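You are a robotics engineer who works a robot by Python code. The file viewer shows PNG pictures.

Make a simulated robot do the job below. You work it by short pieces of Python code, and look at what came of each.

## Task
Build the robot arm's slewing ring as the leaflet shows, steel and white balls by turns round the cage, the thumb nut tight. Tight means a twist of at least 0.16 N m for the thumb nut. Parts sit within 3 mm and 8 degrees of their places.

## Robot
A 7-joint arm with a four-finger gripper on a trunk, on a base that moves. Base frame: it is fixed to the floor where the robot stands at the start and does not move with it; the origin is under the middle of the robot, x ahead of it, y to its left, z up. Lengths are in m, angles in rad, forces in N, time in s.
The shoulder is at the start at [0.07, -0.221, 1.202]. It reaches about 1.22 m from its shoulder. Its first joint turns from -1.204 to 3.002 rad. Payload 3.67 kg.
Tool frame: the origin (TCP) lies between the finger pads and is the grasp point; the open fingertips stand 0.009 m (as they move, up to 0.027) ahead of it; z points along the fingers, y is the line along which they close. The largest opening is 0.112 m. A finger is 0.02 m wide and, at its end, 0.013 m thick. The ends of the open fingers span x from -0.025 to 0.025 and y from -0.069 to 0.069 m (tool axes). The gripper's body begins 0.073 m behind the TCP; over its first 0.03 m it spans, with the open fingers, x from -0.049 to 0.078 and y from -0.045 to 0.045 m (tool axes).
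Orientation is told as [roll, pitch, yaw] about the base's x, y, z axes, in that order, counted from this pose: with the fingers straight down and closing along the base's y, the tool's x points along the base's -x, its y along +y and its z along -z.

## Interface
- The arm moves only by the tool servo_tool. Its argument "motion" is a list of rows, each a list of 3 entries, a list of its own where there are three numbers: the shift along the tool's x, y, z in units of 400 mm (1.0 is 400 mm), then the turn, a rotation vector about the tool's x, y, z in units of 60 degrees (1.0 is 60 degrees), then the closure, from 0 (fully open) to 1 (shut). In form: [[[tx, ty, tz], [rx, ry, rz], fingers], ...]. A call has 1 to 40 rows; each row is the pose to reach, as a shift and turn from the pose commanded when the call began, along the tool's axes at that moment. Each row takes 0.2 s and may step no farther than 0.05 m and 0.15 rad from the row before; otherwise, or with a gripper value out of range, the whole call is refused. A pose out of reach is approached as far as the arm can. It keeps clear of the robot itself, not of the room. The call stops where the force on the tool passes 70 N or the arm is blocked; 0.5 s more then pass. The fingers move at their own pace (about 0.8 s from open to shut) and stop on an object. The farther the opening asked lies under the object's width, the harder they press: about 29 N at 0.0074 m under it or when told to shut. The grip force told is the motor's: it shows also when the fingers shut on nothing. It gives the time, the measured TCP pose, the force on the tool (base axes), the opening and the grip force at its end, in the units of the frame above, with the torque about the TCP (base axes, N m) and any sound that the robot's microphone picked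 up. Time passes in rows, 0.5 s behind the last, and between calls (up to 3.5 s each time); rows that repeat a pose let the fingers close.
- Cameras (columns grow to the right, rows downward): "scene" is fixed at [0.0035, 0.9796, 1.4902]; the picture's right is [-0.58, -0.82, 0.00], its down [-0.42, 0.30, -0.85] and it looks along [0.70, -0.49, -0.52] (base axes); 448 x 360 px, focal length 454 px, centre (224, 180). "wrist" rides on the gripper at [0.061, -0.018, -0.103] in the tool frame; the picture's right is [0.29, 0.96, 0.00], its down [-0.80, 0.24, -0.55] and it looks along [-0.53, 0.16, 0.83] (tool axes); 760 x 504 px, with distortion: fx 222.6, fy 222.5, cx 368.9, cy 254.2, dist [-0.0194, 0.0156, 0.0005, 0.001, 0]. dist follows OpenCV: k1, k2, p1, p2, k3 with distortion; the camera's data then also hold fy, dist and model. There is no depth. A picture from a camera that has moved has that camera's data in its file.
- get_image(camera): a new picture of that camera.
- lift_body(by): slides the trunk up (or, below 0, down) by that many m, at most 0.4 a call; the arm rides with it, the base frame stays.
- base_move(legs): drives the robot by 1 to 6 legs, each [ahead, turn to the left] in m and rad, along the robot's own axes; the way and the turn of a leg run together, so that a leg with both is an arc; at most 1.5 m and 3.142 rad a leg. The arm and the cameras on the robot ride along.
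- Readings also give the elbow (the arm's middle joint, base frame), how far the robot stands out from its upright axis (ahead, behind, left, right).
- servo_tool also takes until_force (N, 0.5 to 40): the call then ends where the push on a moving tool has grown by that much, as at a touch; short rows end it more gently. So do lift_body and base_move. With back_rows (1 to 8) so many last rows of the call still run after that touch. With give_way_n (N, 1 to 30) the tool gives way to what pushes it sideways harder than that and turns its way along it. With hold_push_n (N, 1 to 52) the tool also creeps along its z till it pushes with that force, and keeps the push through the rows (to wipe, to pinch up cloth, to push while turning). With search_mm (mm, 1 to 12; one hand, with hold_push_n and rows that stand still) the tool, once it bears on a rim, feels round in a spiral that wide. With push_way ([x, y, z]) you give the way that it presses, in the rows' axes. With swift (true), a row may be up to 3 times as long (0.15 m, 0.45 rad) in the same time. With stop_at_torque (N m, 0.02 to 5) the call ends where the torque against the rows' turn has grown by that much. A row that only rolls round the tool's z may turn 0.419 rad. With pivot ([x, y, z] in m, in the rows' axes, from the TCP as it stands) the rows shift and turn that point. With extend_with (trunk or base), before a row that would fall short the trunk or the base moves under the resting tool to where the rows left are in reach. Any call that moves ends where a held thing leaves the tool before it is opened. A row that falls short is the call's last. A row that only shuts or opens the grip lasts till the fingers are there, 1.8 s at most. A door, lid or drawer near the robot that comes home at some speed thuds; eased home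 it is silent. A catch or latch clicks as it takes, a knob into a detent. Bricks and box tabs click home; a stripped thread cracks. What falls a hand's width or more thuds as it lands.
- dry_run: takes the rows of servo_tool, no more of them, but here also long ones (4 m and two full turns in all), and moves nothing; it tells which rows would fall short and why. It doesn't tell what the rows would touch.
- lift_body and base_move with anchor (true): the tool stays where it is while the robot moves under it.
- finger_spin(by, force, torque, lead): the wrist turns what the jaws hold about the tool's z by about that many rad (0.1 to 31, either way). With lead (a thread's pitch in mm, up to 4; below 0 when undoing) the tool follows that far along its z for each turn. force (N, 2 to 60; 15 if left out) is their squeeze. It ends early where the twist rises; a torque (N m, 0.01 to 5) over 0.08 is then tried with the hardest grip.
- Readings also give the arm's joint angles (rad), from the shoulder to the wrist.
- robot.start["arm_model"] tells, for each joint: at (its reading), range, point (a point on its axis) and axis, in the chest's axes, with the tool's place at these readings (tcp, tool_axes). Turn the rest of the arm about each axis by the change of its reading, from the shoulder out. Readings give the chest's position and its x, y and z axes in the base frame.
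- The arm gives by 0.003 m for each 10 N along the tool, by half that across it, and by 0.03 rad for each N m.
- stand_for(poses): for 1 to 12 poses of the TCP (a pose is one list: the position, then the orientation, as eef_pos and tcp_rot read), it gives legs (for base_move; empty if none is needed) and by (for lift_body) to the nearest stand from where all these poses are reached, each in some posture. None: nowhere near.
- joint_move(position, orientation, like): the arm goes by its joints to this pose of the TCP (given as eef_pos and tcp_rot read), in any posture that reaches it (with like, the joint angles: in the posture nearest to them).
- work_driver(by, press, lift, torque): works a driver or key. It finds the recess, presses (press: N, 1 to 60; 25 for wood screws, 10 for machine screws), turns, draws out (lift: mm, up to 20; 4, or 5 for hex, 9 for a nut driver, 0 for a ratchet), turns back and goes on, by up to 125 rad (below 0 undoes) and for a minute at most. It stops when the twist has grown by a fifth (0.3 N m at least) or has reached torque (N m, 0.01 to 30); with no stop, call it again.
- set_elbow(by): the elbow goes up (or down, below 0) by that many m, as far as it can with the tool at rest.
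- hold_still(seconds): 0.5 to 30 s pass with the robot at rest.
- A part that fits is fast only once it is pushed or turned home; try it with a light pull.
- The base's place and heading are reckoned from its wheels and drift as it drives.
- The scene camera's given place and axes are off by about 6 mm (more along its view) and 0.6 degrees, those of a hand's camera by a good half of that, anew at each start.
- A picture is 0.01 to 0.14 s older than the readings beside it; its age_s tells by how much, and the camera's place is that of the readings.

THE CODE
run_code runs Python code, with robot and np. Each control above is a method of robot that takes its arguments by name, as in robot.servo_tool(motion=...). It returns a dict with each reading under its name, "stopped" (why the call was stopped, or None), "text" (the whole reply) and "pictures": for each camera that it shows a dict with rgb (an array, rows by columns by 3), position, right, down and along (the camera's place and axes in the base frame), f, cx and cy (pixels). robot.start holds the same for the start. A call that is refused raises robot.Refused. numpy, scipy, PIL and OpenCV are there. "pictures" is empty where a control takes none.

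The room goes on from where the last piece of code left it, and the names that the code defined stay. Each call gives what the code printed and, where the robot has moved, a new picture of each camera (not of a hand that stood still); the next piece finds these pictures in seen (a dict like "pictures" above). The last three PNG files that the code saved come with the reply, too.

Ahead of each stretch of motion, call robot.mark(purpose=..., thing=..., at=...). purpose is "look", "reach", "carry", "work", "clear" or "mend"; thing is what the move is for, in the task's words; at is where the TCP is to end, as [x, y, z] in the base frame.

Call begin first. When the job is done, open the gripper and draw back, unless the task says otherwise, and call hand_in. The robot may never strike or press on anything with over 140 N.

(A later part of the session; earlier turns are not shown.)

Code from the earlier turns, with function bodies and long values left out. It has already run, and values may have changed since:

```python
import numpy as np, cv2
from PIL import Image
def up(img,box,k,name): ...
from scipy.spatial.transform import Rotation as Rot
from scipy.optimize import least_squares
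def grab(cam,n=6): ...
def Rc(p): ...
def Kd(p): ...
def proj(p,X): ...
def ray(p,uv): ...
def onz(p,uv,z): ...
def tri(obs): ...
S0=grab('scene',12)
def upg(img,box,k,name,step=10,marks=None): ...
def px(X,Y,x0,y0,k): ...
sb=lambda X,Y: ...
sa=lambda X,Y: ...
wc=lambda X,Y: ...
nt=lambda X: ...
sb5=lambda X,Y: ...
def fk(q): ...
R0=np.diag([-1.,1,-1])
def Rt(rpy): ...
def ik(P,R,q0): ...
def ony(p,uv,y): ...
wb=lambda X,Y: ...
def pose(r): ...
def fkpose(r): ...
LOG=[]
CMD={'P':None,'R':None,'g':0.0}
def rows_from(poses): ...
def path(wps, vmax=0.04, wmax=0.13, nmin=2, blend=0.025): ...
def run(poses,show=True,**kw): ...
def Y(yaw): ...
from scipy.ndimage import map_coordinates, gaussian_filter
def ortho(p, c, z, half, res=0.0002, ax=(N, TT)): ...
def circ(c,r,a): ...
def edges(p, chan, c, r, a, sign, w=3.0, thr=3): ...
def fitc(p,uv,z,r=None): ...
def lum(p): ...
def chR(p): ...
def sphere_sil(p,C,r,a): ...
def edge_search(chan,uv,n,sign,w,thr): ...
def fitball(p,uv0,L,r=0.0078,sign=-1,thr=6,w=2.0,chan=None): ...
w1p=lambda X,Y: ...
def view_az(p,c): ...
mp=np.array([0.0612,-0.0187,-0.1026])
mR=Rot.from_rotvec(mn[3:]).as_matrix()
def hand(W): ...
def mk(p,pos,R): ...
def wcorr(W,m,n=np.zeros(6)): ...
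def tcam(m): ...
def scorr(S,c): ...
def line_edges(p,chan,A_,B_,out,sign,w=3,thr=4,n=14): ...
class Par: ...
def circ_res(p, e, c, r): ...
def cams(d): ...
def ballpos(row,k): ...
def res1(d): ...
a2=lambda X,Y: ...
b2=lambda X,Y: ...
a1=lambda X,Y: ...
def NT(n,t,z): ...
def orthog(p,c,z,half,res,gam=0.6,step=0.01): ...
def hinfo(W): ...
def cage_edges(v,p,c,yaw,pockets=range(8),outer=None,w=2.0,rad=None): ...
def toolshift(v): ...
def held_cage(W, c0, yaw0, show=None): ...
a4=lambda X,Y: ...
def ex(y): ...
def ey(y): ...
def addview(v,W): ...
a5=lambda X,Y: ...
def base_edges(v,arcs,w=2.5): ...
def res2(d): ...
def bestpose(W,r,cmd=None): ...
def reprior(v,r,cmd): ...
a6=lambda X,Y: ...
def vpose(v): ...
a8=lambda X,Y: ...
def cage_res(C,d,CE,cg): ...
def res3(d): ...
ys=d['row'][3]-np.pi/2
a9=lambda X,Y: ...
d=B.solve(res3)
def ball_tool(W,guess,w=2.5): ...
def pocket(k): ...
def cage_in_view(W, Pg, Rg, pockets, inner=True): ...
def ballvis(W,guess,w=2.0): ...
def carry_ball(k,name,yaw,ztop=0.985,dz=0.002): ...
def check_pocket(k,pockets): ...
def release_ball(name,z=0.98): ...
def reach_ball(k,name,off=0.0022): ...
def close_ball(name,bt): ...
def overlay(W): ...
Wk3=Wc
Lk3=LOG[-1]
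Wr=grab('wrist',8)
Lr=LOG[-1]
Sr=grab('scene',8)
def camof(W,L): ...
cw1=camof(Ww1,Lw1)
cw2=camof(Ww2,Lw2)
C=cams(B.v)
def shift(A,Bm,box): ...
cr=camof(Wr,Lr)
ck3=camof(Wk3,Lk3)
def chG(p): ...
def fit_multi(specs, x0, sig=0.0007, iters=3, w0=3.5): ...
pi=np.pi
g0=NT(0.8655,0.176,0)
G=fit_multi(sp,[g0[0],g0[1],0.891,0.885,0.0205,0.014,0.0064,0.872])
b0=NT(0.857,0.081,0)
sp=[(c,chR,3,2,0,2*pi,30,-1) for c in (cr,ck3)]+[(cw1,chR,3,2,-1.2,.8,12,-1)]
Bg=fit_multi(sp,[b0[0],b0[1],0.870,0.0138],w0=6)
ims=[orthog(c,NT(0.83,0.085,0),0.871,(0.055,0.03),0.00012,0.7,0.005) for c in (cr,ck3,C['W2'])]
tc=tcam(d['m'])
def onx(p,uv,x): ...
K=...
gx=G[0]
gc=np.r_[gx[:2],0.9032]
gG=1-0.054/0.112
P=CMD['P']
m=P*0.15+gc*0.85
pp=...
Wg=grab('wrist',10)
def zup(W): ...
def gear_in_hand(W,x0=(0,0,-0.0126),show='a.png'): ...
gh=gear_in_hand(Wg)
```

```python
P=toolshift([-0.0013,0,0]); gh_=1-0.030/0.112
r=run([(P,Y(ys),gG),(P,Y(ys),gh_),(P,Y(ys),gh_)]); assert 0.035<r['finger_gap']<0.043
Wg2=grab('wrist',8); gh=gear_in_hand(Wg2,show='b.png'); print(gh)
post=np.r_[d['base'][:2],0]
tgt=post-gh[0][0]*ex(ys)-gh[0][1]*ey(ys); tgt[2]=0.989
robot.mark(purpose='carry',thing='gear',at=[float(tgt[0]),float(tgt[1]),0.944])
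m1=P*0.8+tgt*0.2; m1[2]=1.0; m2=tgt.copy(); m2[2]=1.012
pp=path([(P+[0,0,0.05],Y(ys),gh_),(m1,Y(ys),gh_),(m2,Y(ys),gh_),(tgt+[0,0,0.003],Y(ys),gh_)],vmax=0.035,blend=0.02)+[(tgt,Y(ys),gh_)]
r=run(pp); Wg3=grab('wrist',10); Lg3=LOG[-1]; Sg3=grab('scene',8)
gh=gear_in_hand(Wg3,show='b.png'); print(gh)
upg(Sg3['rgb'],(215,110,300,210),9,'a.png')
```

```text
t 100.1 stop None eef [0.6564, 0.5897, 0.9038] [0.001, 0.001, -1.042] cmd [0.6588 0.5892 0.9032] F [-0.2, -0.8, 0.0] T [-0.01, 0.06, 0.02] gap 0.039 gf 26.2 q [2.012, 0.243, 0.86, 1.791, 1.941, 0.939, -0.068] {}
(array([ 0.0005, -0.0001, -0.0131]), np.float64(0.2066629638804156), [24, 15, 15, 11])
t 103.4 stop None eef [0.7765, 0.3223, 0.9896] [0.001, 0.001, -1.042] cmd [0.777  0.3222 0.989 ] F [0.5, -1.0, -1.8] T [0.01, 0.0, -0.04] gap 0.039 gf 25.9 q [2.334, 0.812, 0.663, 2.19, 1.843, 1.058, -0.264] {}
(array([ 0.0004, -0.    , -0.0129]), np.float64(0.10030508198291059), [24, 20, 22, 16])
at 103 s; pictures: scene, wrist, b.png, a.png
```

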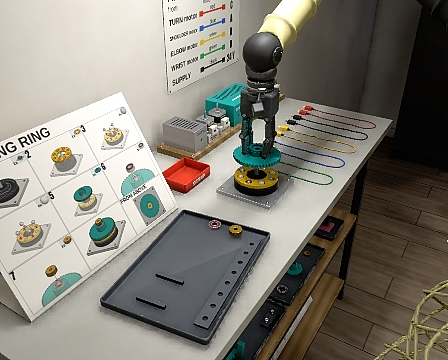

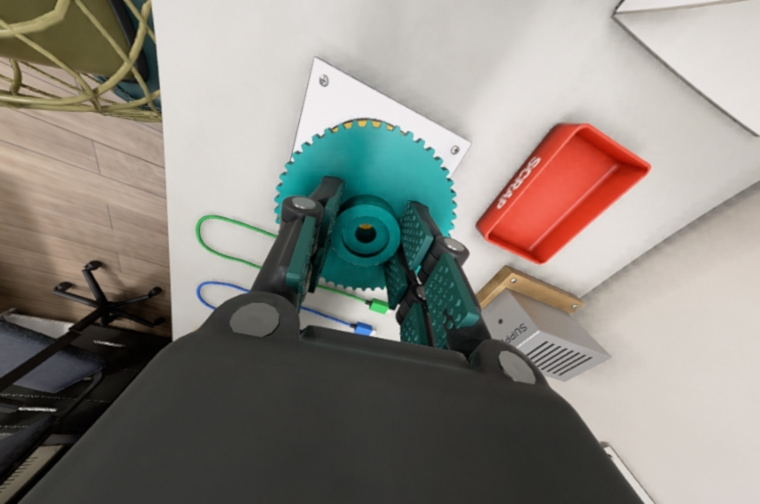

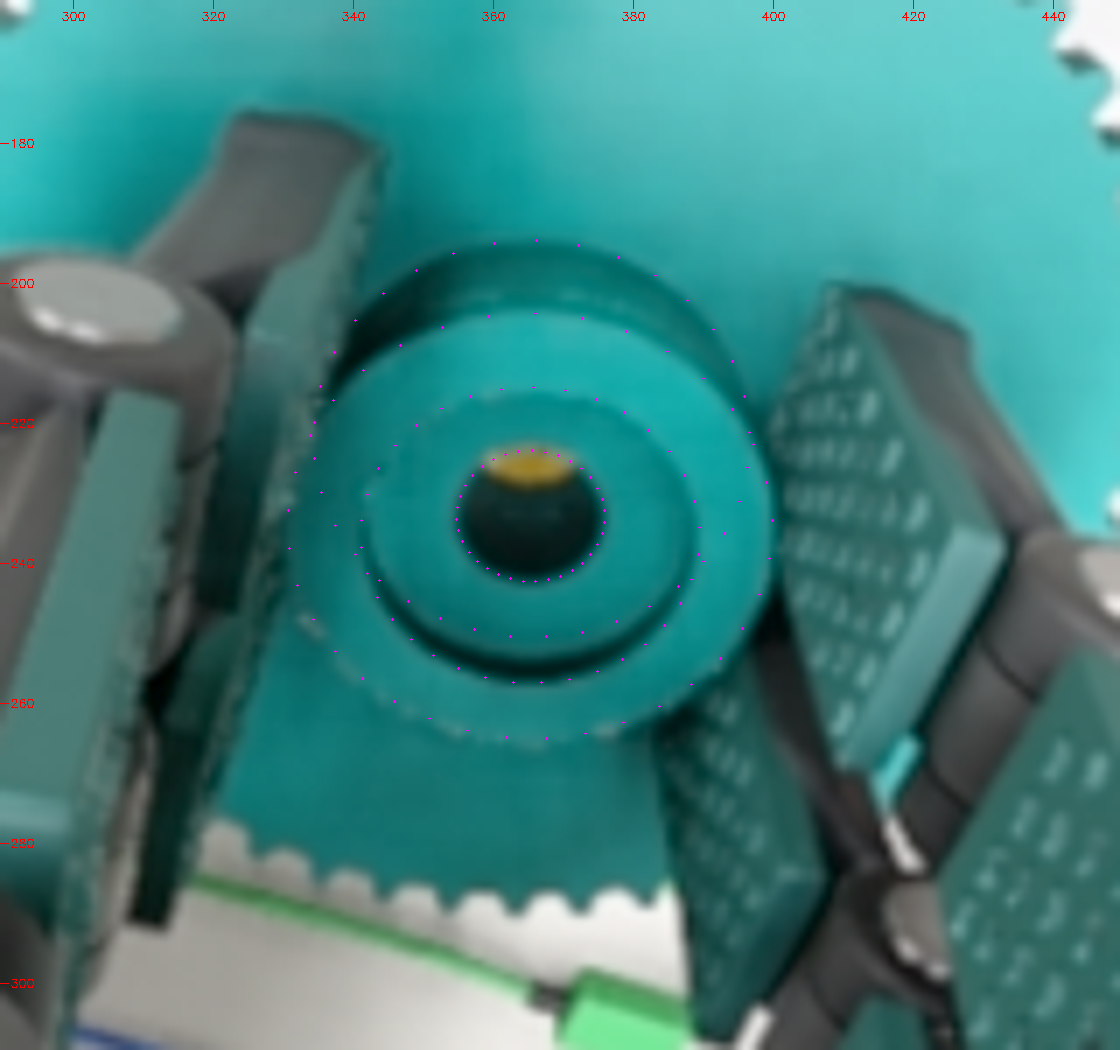

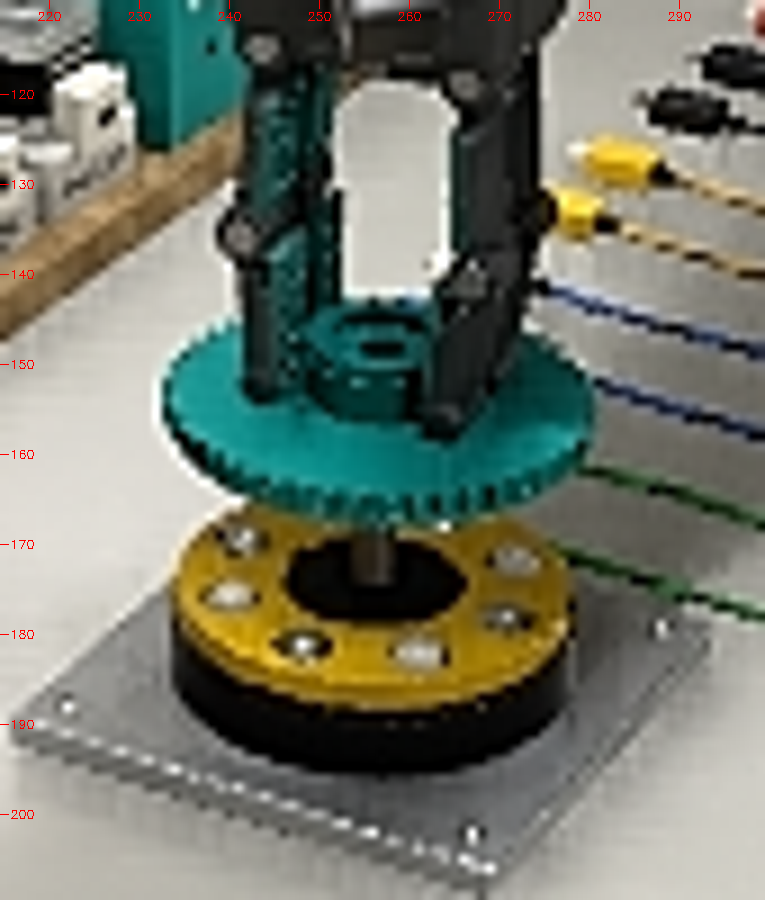

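```python
def screw_fix(W,L,which):
    c=camof(W,L); bb=d['base']; offs=[]
    for sx,sy in which:
        X=np.r_[bb[:2],d['bz'][2]]+d['br'][1]*(sx*ex(bb[2])+sy*ey(bb[2]))
        im=ortho(c,X,X[2],0.008,0.0001,(np.array([1.,0,0]),np.array([0,1.,0]))).astype(float).mean(2)
        gm=np.hypot(*np.gradient(gaussian_filter(im,3))); yy,xx=np.mgrid[:im.shape[0],:im.shape[1]]; cx=cy=80
        for it in range(5):
            w=gm*(np.hypot(xx-cx,yy-cy)<52); w=np.minimum(w,np.percentile(w[w>0],60)); w=np.clip(w-0.3*w.max(),0,None); cx=(w*xx).sum()/w.sum(); cy=(w*yy).sum()/w.sum()
        offs.append([-(cy-80)*1e-4,-(cx-80)*1e-4])
    return c,np.array(offs)
c,offs=screw_fix(Wg3,Lg3,[(-1,1),(1,1)]); print(offs*1000)
Pg=c['position']-Rc(c)@(Rot.from_rotvec(d['m'][3:]).as_matrix()@mR).T@(mp+d['m'][:3]); print('hand-cmd by readings',(Pg-CMD['P'])*1000)
e=(Pg-CMD['P'])[:2]-offs.mean(0); print('est. error',e*1000)
P=CMD['P'].copy(); P[:2]-=0.5*np.clip(e,-.0015,.0015)
zs=[0.985,0.981,0.977,0.974,0.972,0.970,0.967,0.963,0.959,0.955,0.951,0.948,0.946,0.944,0.942,0.940,0.938]
r=run([(np.r_[P[:2],z],Y(ys),gh_) for z in zs],until_force=6); Wg4=grab('wrist',8); Sg4=grab('scene',8)
print(gear_in_hand(Wg4,show='b.png')); upg(Sg4['rgb'],(215,110,300,210),9,'a.png')
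```

```text
[[-0.8025 -1.0472]
 [-0.5732 -0.5914]]
hand-cmd by readings [-0.2636 -0.2132  0.1986]
est. error [0.4243 0.6061]
t 107.4 stop stopped in row 17: the force on the tool changed by as much as was asked; the commanded pose now lies on the row's line, as far along as the tool got eef [0.7768, 0.3221, 0.9423] [0.001, 0.001, -1.042] cmd [0.7768 0.3221 0.9423] F [0.3, -0.6, 0.3] T [-0.02, 0.05, 0.03] gap 0.039 gf 25.7 q [2.264, 0.791, 0.634, 2.187, 1.766, 0.991, -0.225] {}
(array([ 0.0004, -0.0001, -0.0128]), np.float64(0.09422607058504161), [24, 20, 15, 16])
at 107 s; pictures: scene, wrist, b.png, a.png
```

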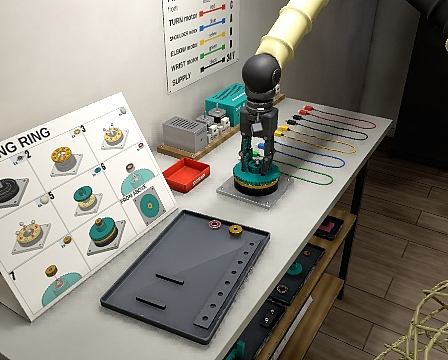

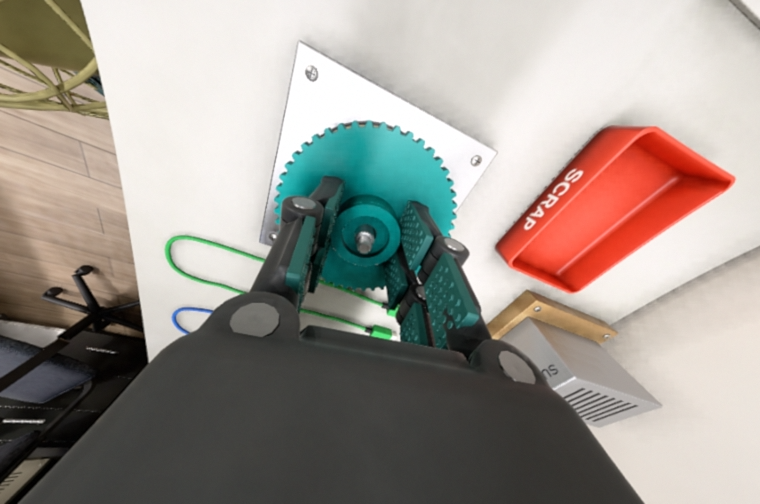

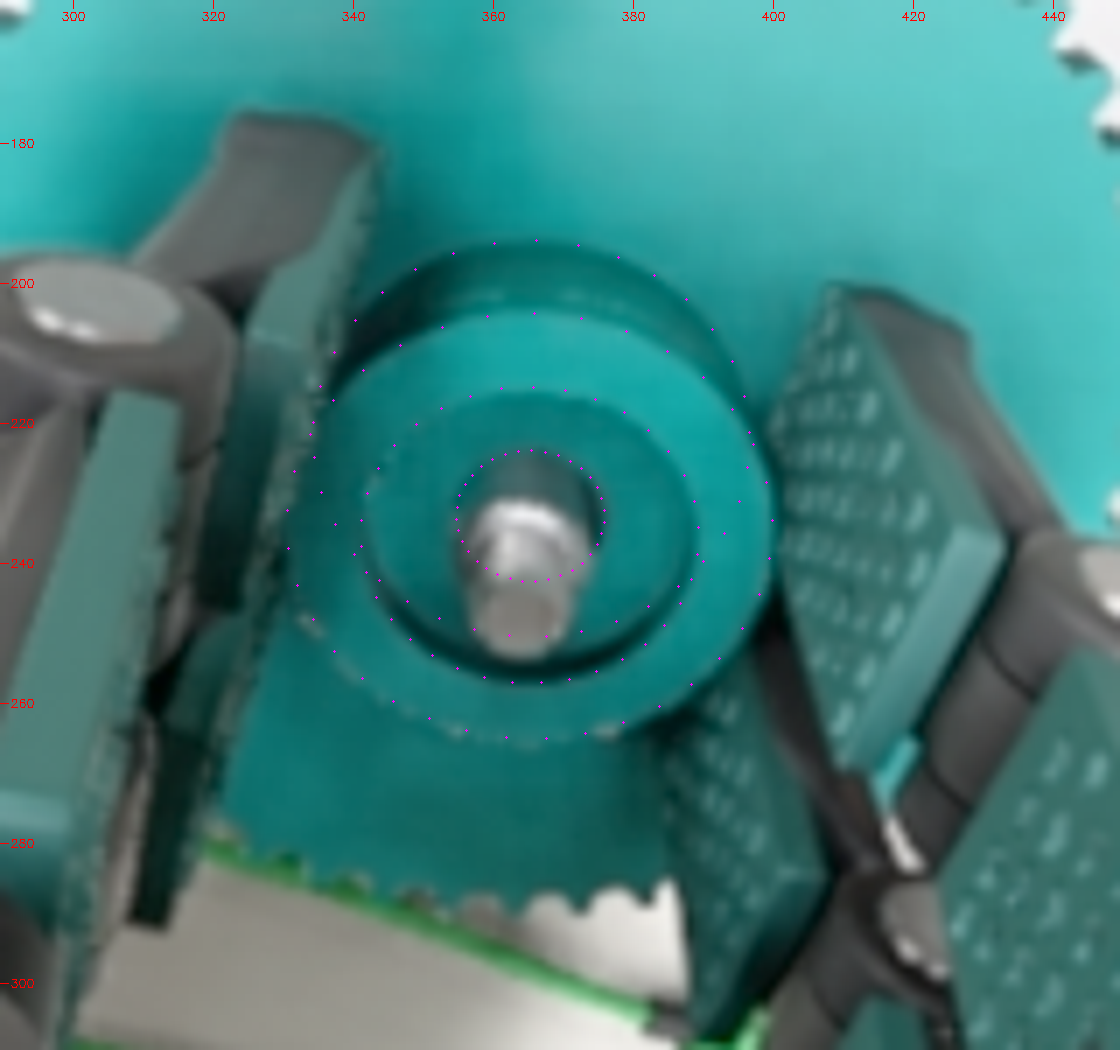

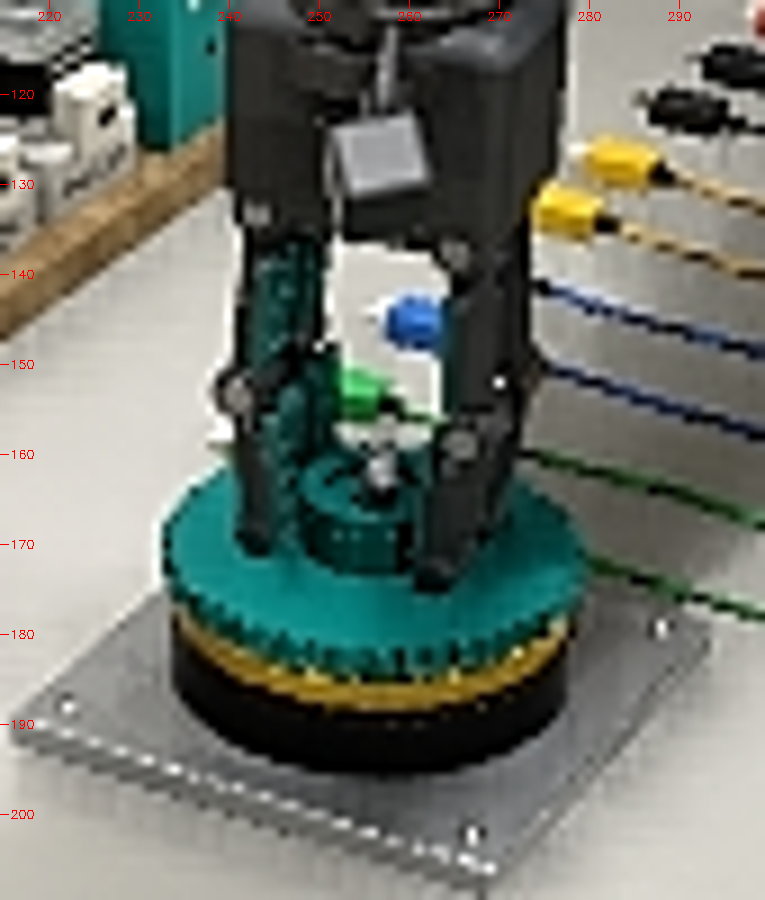

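```python
hubtop=CMD['P'][2]-0.0128; postxy=CMD['P'][:2]+0.0004*ex(ys)[:2]; print(hubtop,postxy)
P=CMD['P'].copy(); gO=1-0.047/0.112
robot.mark(purpose='clear',thing='gear',at=[float(P[0]),float(P[1]),0.985]); CMD['g']=gO
r=run([(P,Y(ys),gO),(P,Y(ys),gO)]+path([(np.r_[P[:2],0.985],Y(ys),gO)],vmax=0.03)); Wh=grab('wrist',10); Lh=LOG[-1]
upg(Wh['rgb'],(280,110,460,290),6,'b.png',20)
bc=Bg[0][:3]; tb=bc-0.015*ex(ys); tb[2]=bc[2]+0.027-0.0038; gB=1-0.035/0.112
robot.mark(purpose='reach',thing='bearing',at=[float(x) for x in tb])
P=CMD['P']; m=P*0.2+tb*0.8; m[2]=0.975
pp=path([(m,Y(ys),gB),(tb+[0,0,0.045],Y(ys),gB),(tb+[0,0,0.013],Y(ys),gB)],vmax=0.042,blend=0.03)+[(tb+[0,0,z],Y(ys),gB) for z in (0.007,0.002,0.0)]
r=run(pp); Wb=grab('wrist',10); Lb=LOG[-1]
def redness(p): a=p['rgb'].astype(float); return a[...,0]-a[...,1]
def brg_in_hand(W,x0,show='a.png',zs=0.001):
    p=zup(W); x=np.array(x0,float); rs=[0.0119,0.0079]
    for it in range(4):
        E=[edges(p,redness(p),x,rs[0],np.linspace(0,2*pi,36),-1,w=3.5 if it==0 else 1.5,thr=4),edges(p,redness(p),x,rs[1],np.linspace(0,2*pi,28),1,w=3 if it==0 else 1.5,thr=4)]
        o=least_squares(lambda y:np.concatenate([circ_res(p,e,y[:3],r_) for r_,e in zip(y[3:],E) if len(e)>2]+[[(y[2]-x0[2])/zs*0.3],(y[3:]-[0.0119,0.0079])/0.001*.3]),np.r_[x,rs],loss='soft_l1',f_scale=.3,x_scale=1e-3); x=o.x[:3]; rs=o.x[3:]
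    upg((255*(W['rgb']/255.)**.7).astype(np.uint8),(305,180,425,295),9,show,20,marks=np.concatenate([proj(p,circ(x,r_,np.linspace(0,2*pi,30))) for r_ in (0.014,0.006)]))
    return x,rs,np.median(np.abs(o.fun)),[len(e) for e in E]
bh=brg_in_hand(Wb,[0.015,0,-0.0232]); print(bh)
```

```text
0.9295 [0.777  0.3218]
t 108.7 stop None eef [0.7764, 0.3242, 0.985] [0.002, 0.001, -1.032] cmd [0.7768 0.3221 0.985 ] F [-0.6, -0.2, -0.4] T [0.02, -0.02, -0.03] gap 0.0471 gf 0.0 q [2.328, 0.806, 0.66, 2.19, 1.836, 1.049, -0.267] {}
t 111.3 stop None eef [0.687, 0.5189, 0.8919] [0.003, 0.001, -1.032] cmd [0.6902 0.5184 0.8931] F [-0.2, 0.1, 1.0] T [-0.02, 0.02, 0.0] gap 0.0352 gf 0.0 q [2.046, 0.363, 0.799, 1.923, 1.861, 0.901, -0.061] {}
(array([ 0.0172,  0.0024, -0.0232]), array([0.0121, 0.008 ]), np.float64(0.20152790869244286), [23, 20])
at 111 s; pictures: scene, wrist, b.png, a.png
```

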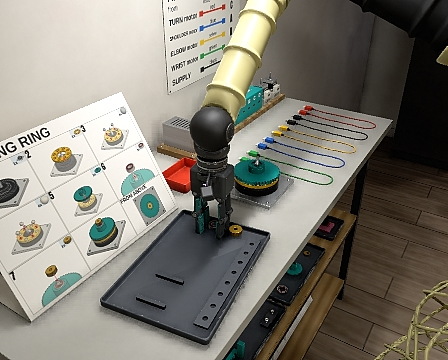

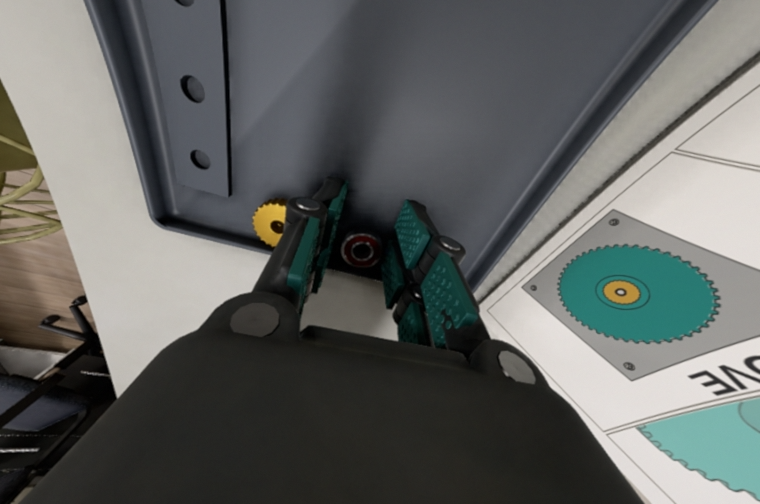

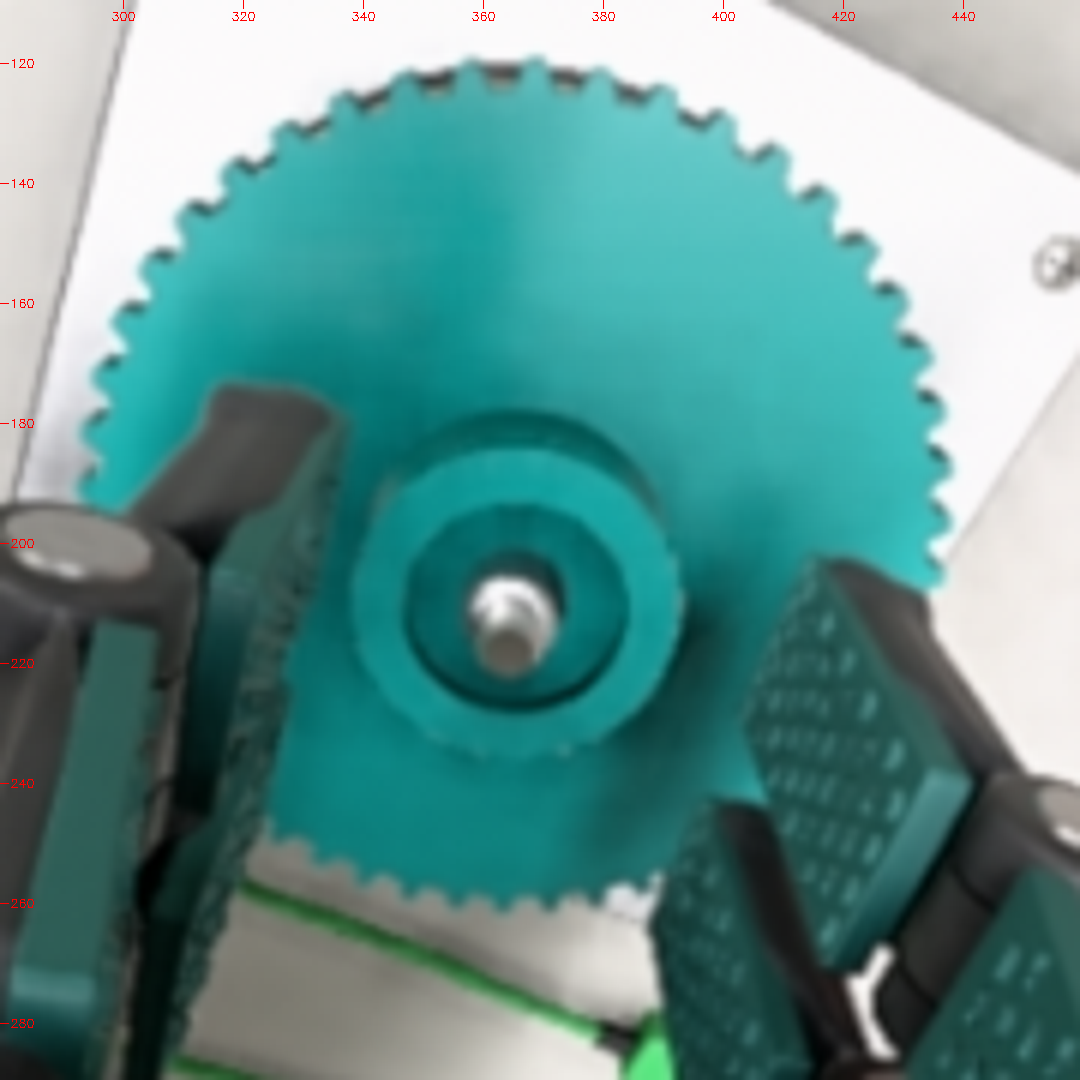

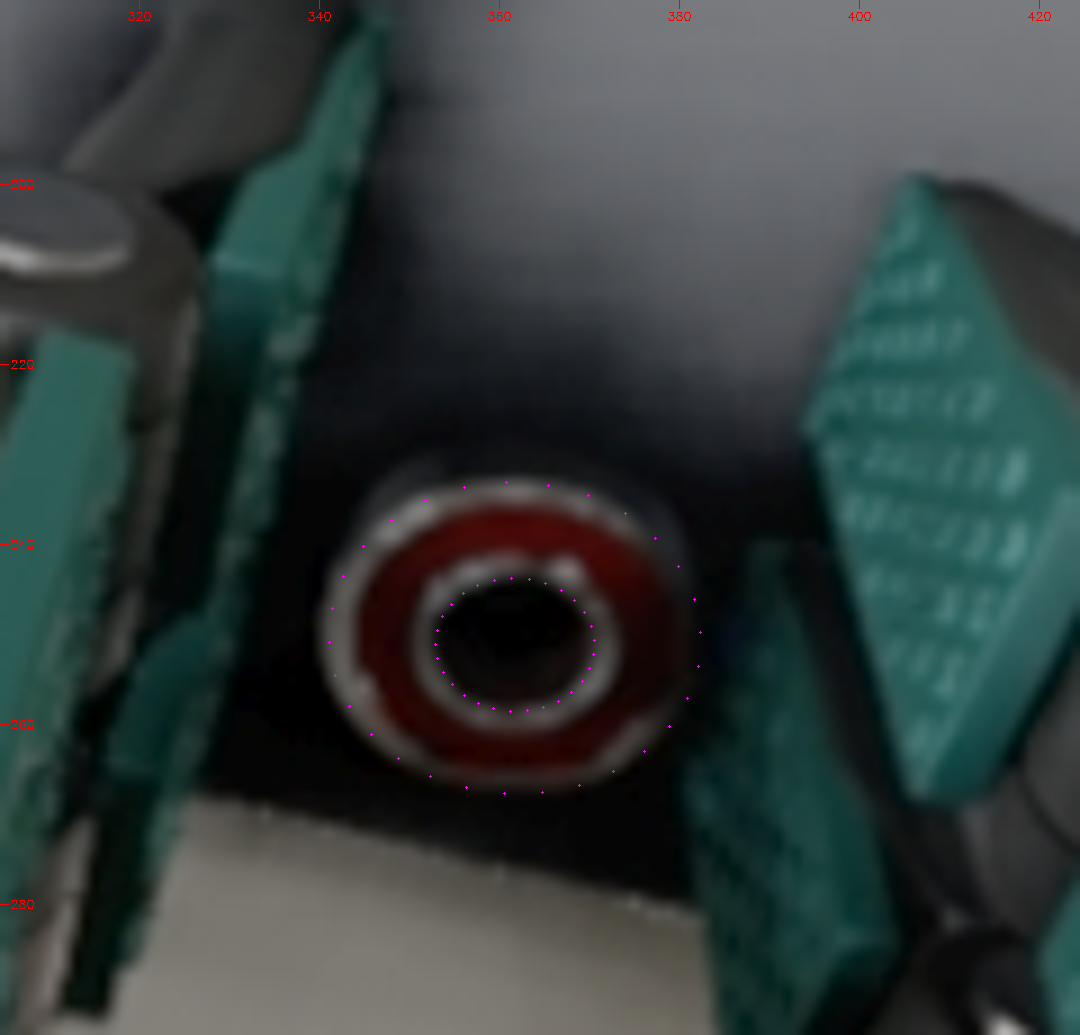

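```python
P=CMD['P']+0.001*ex(ys)+0.0018*ey(ys); gb2=1-0.0225/0.112
r=run([(P,Y(ys),gB),(P,Y(ys),gb2),(P,Y(ys),gb2)]); Wb2=grab('wrist',10)
bh=brg_in_hand(Wb2,[0.016,0,-0.0228]); print(bh)
Pg,_=bestpose(Wb2,LOG[-1],(CMD['P'],CMD['R'])); print(Pg,Pg[2]-bc[2])
```

```text
t 112.2 stop None eef [0.6888, 0.5183, 0.893] [0.003, 0.001, -1.032] cmd [0.6923 0.5185 0.8931] F [-0.6, -0.1, 0.2] T [0.03, 0.0, 0.0] gap 0.0277 gf 17.1 q [2.046, 0.365, 0.801, 1.922, 1.862, 0.902, -0.066] {}
(array([ 0.0156, -0.0001, -0.0228]), array([0.0117, 0.008 ]), np.float64(0.2378668794858919), [23, 21])
  cam/eef/fk - cmd [array([-2.5,  1. , -1.1]), array([-3.5, -0.2, -0.1]), array([-3.9,  0.1, -0.1])]
[0.6901 0.5186 0.8928] 0.022953716444702787
at 112 s; pictures: scene, wrist, a.png
```

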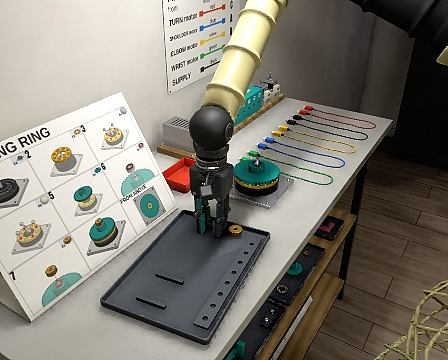

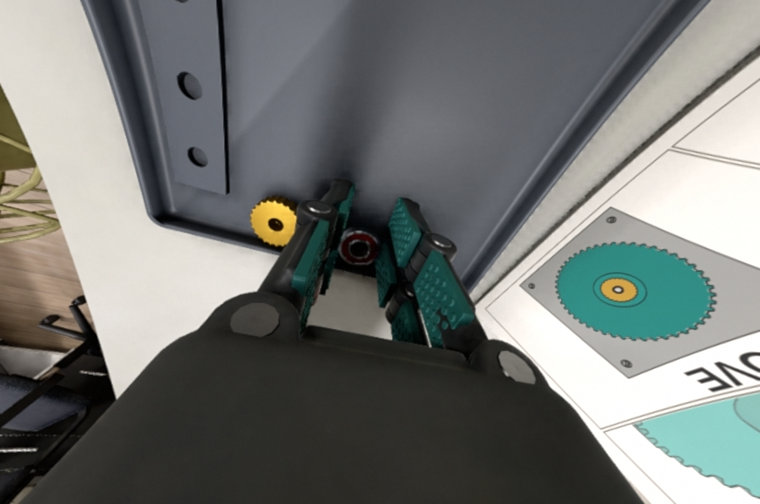

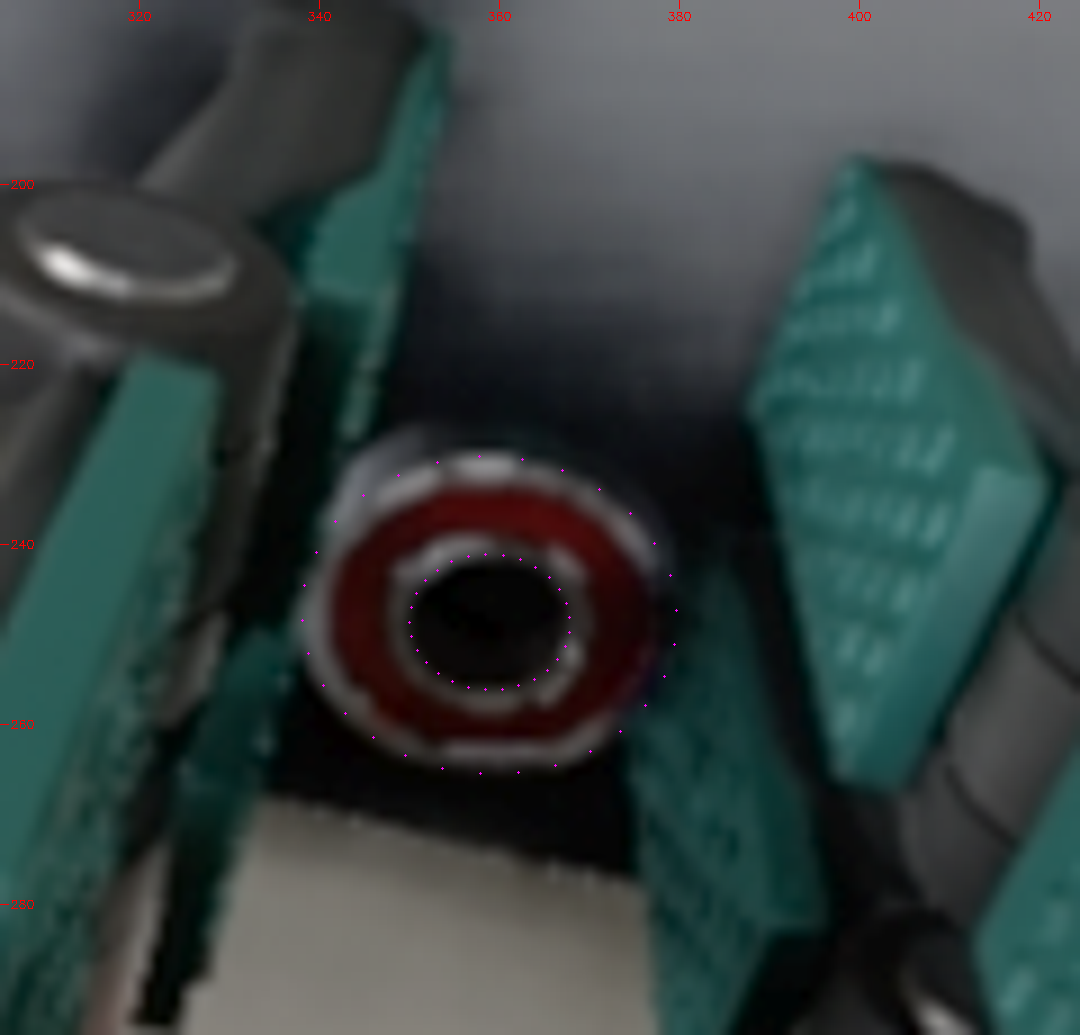

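```python
Wnut=Wb2; Lnut=dict(LOG[-1])
CMD['P']=np.array([0.6891,0.5187,0.8928]); CMD['R']=Rt([0.002,0.001,-1.0325]); Lnut['cmdP']=CMD['P'].copy()
postxy=np.array([0.7769,0.3219]); tgt=np.r_[postxy,0]-bh[0][0]*ex(ys)-bh[0][1]*ey(ys); tgt[2]=0.978
robot.mark(purpose='carry',thing='bearing',at=[float(tgt[0]),float(tgt[1]),0.956])
P=CMD['P']; m1=P*0.75+tgt*0.25; m1[2]=0.975; m2=tgt.copy(); m2[2]=1.0
pp=path([(P+[0,0,0.04],Y(ys),gb2),(m1,Y(ys),gb2),(m2,Y(ys),gb2),(tgt+[0,0,0.003],Y(ys),gb2)],vmax=0.035,blend=0.02)+[(tgt,Y(ys),gb2)]
r=run(pp); Wb3=grab('wrist',10); Lb3=LOG[-1]
bh=brg_in_hand(Wb3,[0.0156,0,-0.0229],show='b.png'); print(bh)
c,offs=screw_fix(Wb3,Lb3,[(-1,1),(1,1)]); print(offs*1000)
Pg,Rg=bestpose(Wb3,Lb3,(CMD['P'],CMD['R']))
upg((255*(Wb3['rgb']/255.)**.7).astype(np.uint8),(300,170,430,290),9,'a.png',20,marks=np.concatenate([proj(c,circ(np.r_[postxy,z],r_,np.linspace(0,2*pi,36))) for z,r_ in [(hubtop,0.0205),(hubtop,0.0143),(hubtop-.0174,0.0205)]]))
```

```text
t 114.7 stop None eef [0.7718, 0.3345, 0.9794] [-0.005, -0.002, -1.031] cmd [0.769  0.3353 0.978 ] F [0.6, -0.3, 0.4] T [0.04, 0.05, 0.01] gap 0.0277 gf 16.9 q [2.297, 0.78, 0.681, 2.175, 1.838, 1.044, -0.251] {}
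(array([ 0.0158, -0.    , -0.0229]), array([0.0122, 0.0077]), np.float64(0.2878371815268329), [33, 28])
[[-0.8703 -1.3462]
 [-0.4054 -0.9145]]
  cam/eef/fk - cmd [array([ 3. ,  0.2, -0.9]), array([ 2.8, -0.8,  1.4]), array([ 2.1, -0.2,  0.4])]
at 115 s; pictures: scene, wrist, b.png, a.png
```

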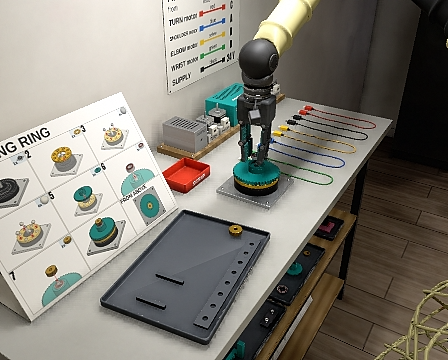

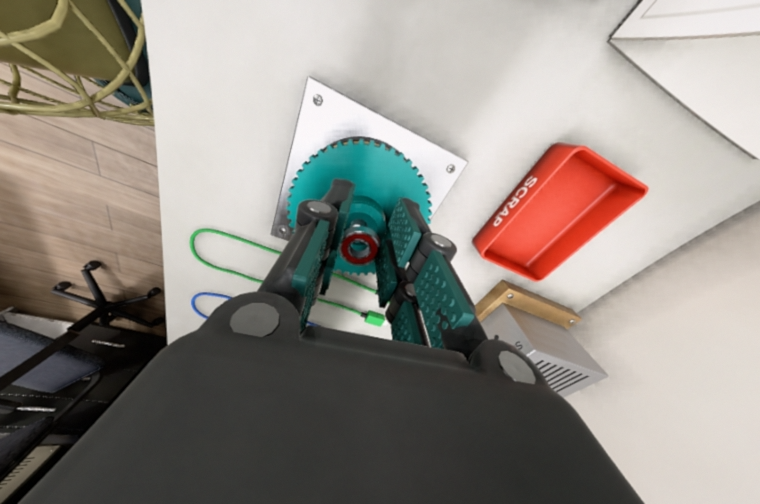

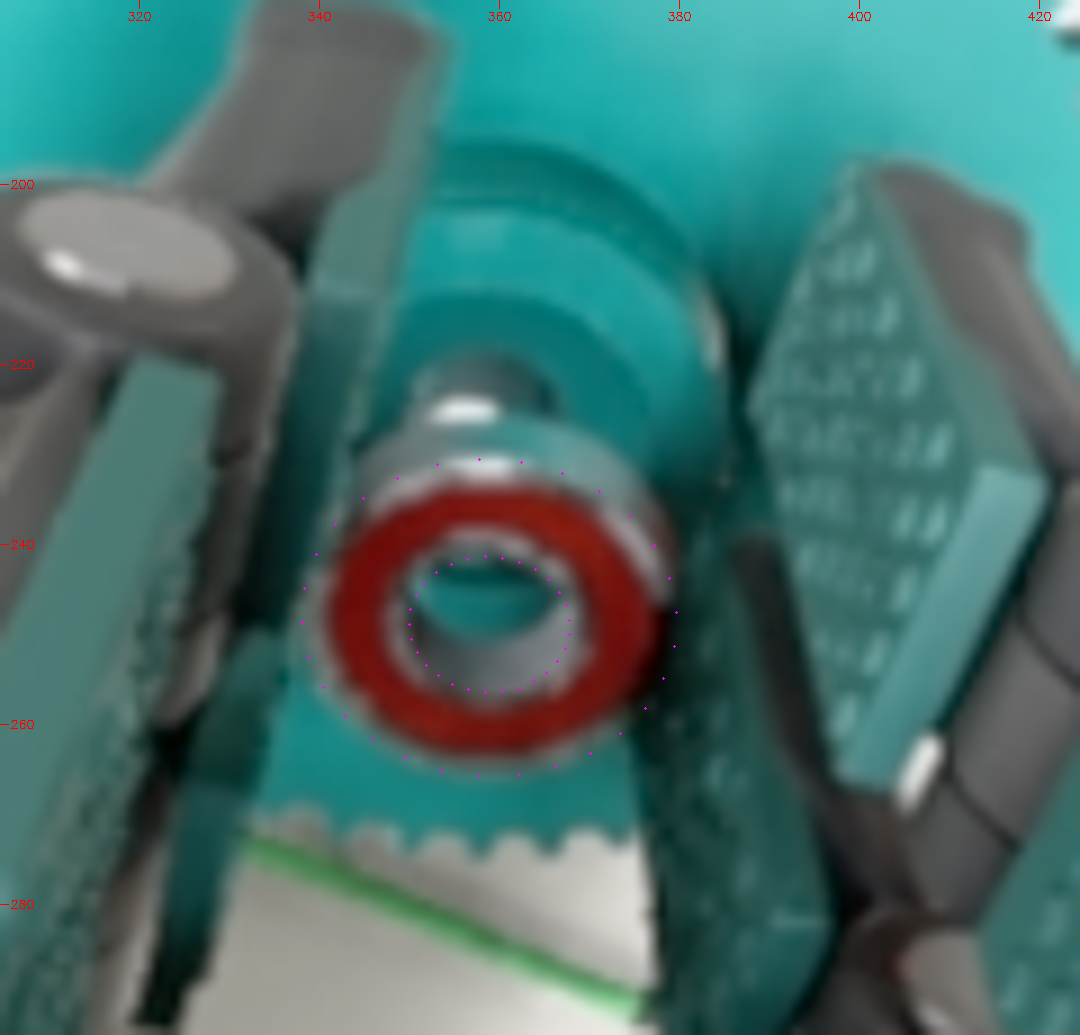

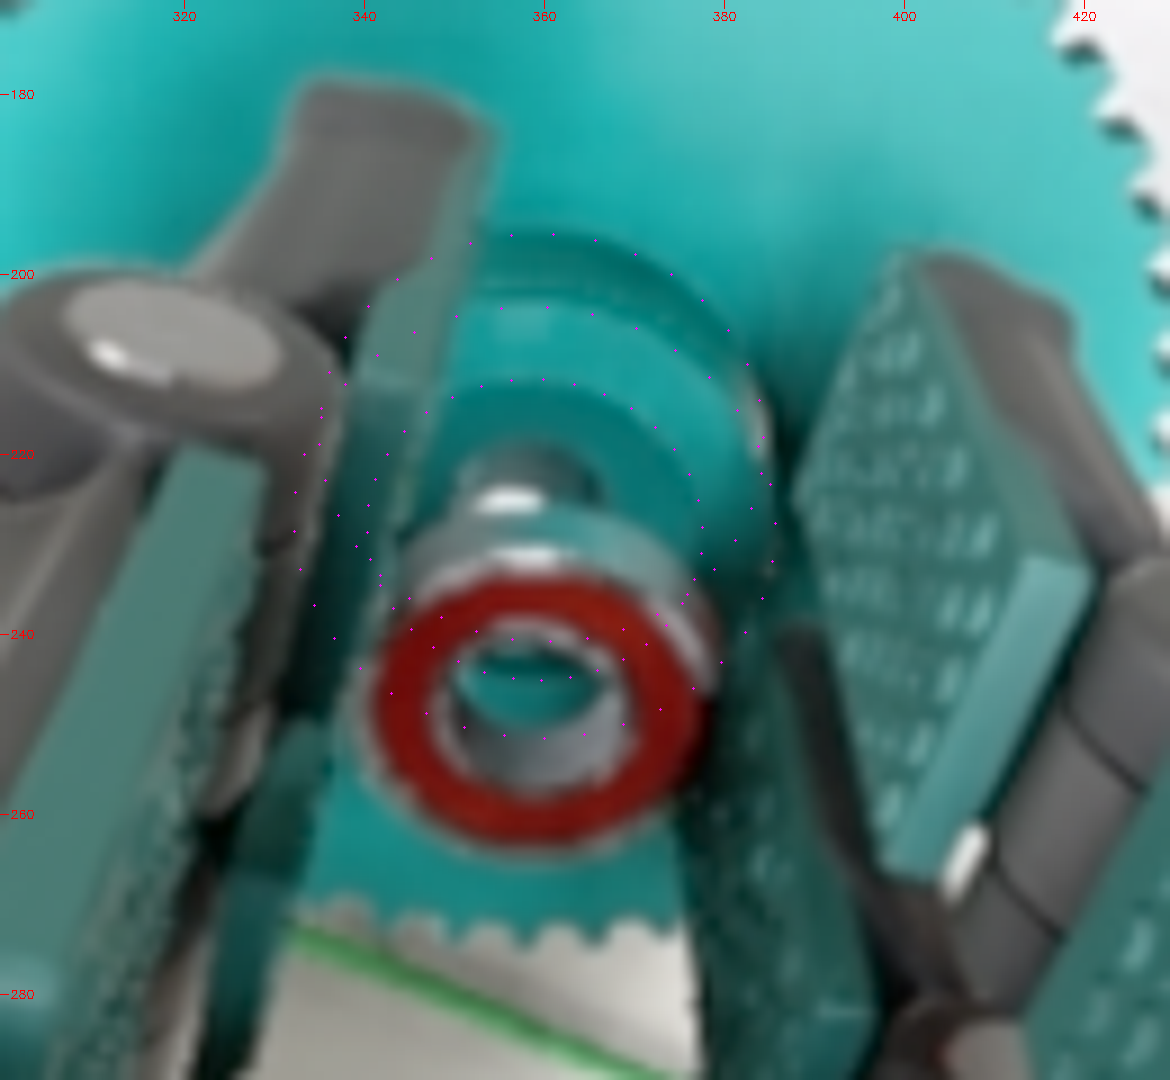

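```python
def hub_in_hand(W,x0,zs=0.0007,arcs=None,show='a.png'):
    p=zup(W); x=np.array(x0,float)
    spec=arcs or [(0.0143,0,pi-.4,pi+1.3,20,1),(0.0205,0,pi-.3,pi+1.1,18,-1),(0.0205,-.0174,pi-.3,pi+1.0,16,1),(0.0143,0,-.25,.25,6,1)]
    for it in range(4):
        E=[edges(p,chG(p),x+[0,0,dz],r_,view_az(p,x)+np.linspace(a0,a1_,n),sg,w=2.5 if it==0 else 1.5,thr=2.0) for r_,dz,a0,a1_,n,sg in spec]
        o=least_squares(lambda x:np.concatenate([circ_res(p,e,x+[0,0,s_[1]],s_[0]) for s_,e in zip(spec,E) if len(e)>2]+[[(x[2]-x0[2])/zs*0.6]]),x,loss='soft_l1',f_scale=.3,x_scale=1e-3); x=o.x
    upg((255*(W['rgb']/255.)**.7).astype(np.uint8),(300,170,430,290),8,show,20,marks=np.concatenate(E+[proj(p,circ(x+[0,0,s_[1]],s_[0],np.linspace(0,2*pi,24))) for s_ in spec]))
    return x,np.median(np.abs(o.fun)),[len(e) for e in E]
x0=R0@Rg.T@(np.r_[postxy,hubtop]-(Pg+[0.001,0,0])); print(x0)
hh=hub_in_hand(Wb3,x0,show='b.png'); print(hh)
err=Rg@R0@(hh[0]-bh[0]); print('hub - bearing',err*1000)
assert np.linalg.norm(err[:2])<0.005
P=CMD['P']+np.r_[err[:2]*0.85,0]
r=run([(np.r_[P[:2],0.977],Y(ys),gb2),(np.r_[P[:2],0.975],Y(ys),gb2),(np.r_[P[:2],0.972],Y(ys),gb2),(np.r_[P[:2],0.969],Y(ys),gb2),(np.r_[P[:2],0.9665],Y(ys),gb2)],until_force=4)
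Wb4=grab('wrist',10); Pg,Rg=bestpose(Wb4,LOG[-1],(CMD['P'],CMD['R']))
bh=brg_in_hand(Wb4,[0.0157,0,-0.0229],show='c.png'); print(bh)
hh=hub_in_hand(Wb4,[0.0157,0,hubtop-Pg[2]],arcs=[(0.0143,0,pi-.4,pi+1.0,20,1),(0.0205,0,pi-.3,pi+1.1,18,-1),(0.0205,-.0174,pi-.3,pi+1.0,16,1)]); print(hh)
err=Rg@R0@(hh[0]-bh[0]); print('hub - bearing',err*1000)
```

```text
[ 0.0139 -0.0021 -0.0488]
(array([ 0.0142, -0.0013, -0.0487]), np.float64(0.23392432369738977), [12, 13, 8, 6])
hub - bearing [ -2.0057   0.6471 -25.7874]
t 116.2 stop None eef [0.7688, 0.3351, 0.9671] [-0.005, -0.001, -1.031] cmd [0.7673 0.3359 0.9665] F [0.1, 0.3, -0.1] T [-0.01, 0.04, -0.01] gap 0.0277 gf 17.1 q [2.281, 0.773, 0.674, 2.18, 1.817, 1.026, -0.236] {}
  cam/eef/fk - cmd [array([ 0.7, -1.8,  0.1]), array([ 1.5, -0.8,  0.6]), array([ 1. , -1. ,  0.2])]
(array([ 0.0157, -0.0001, -0.0229]), array([0.0121, 0.0078]), np.float64(0.18101453691840935), [32, 28])
(array([ 0.015 ,  0.0008, -0.0365]), np.float64(0.2897289648751157), [20, 12, 10])
hub - bearing [  0.3139   1.0104 -13.6486]
at 116 s; pictures: scene, wrist, b.png, c.png, a.png
```

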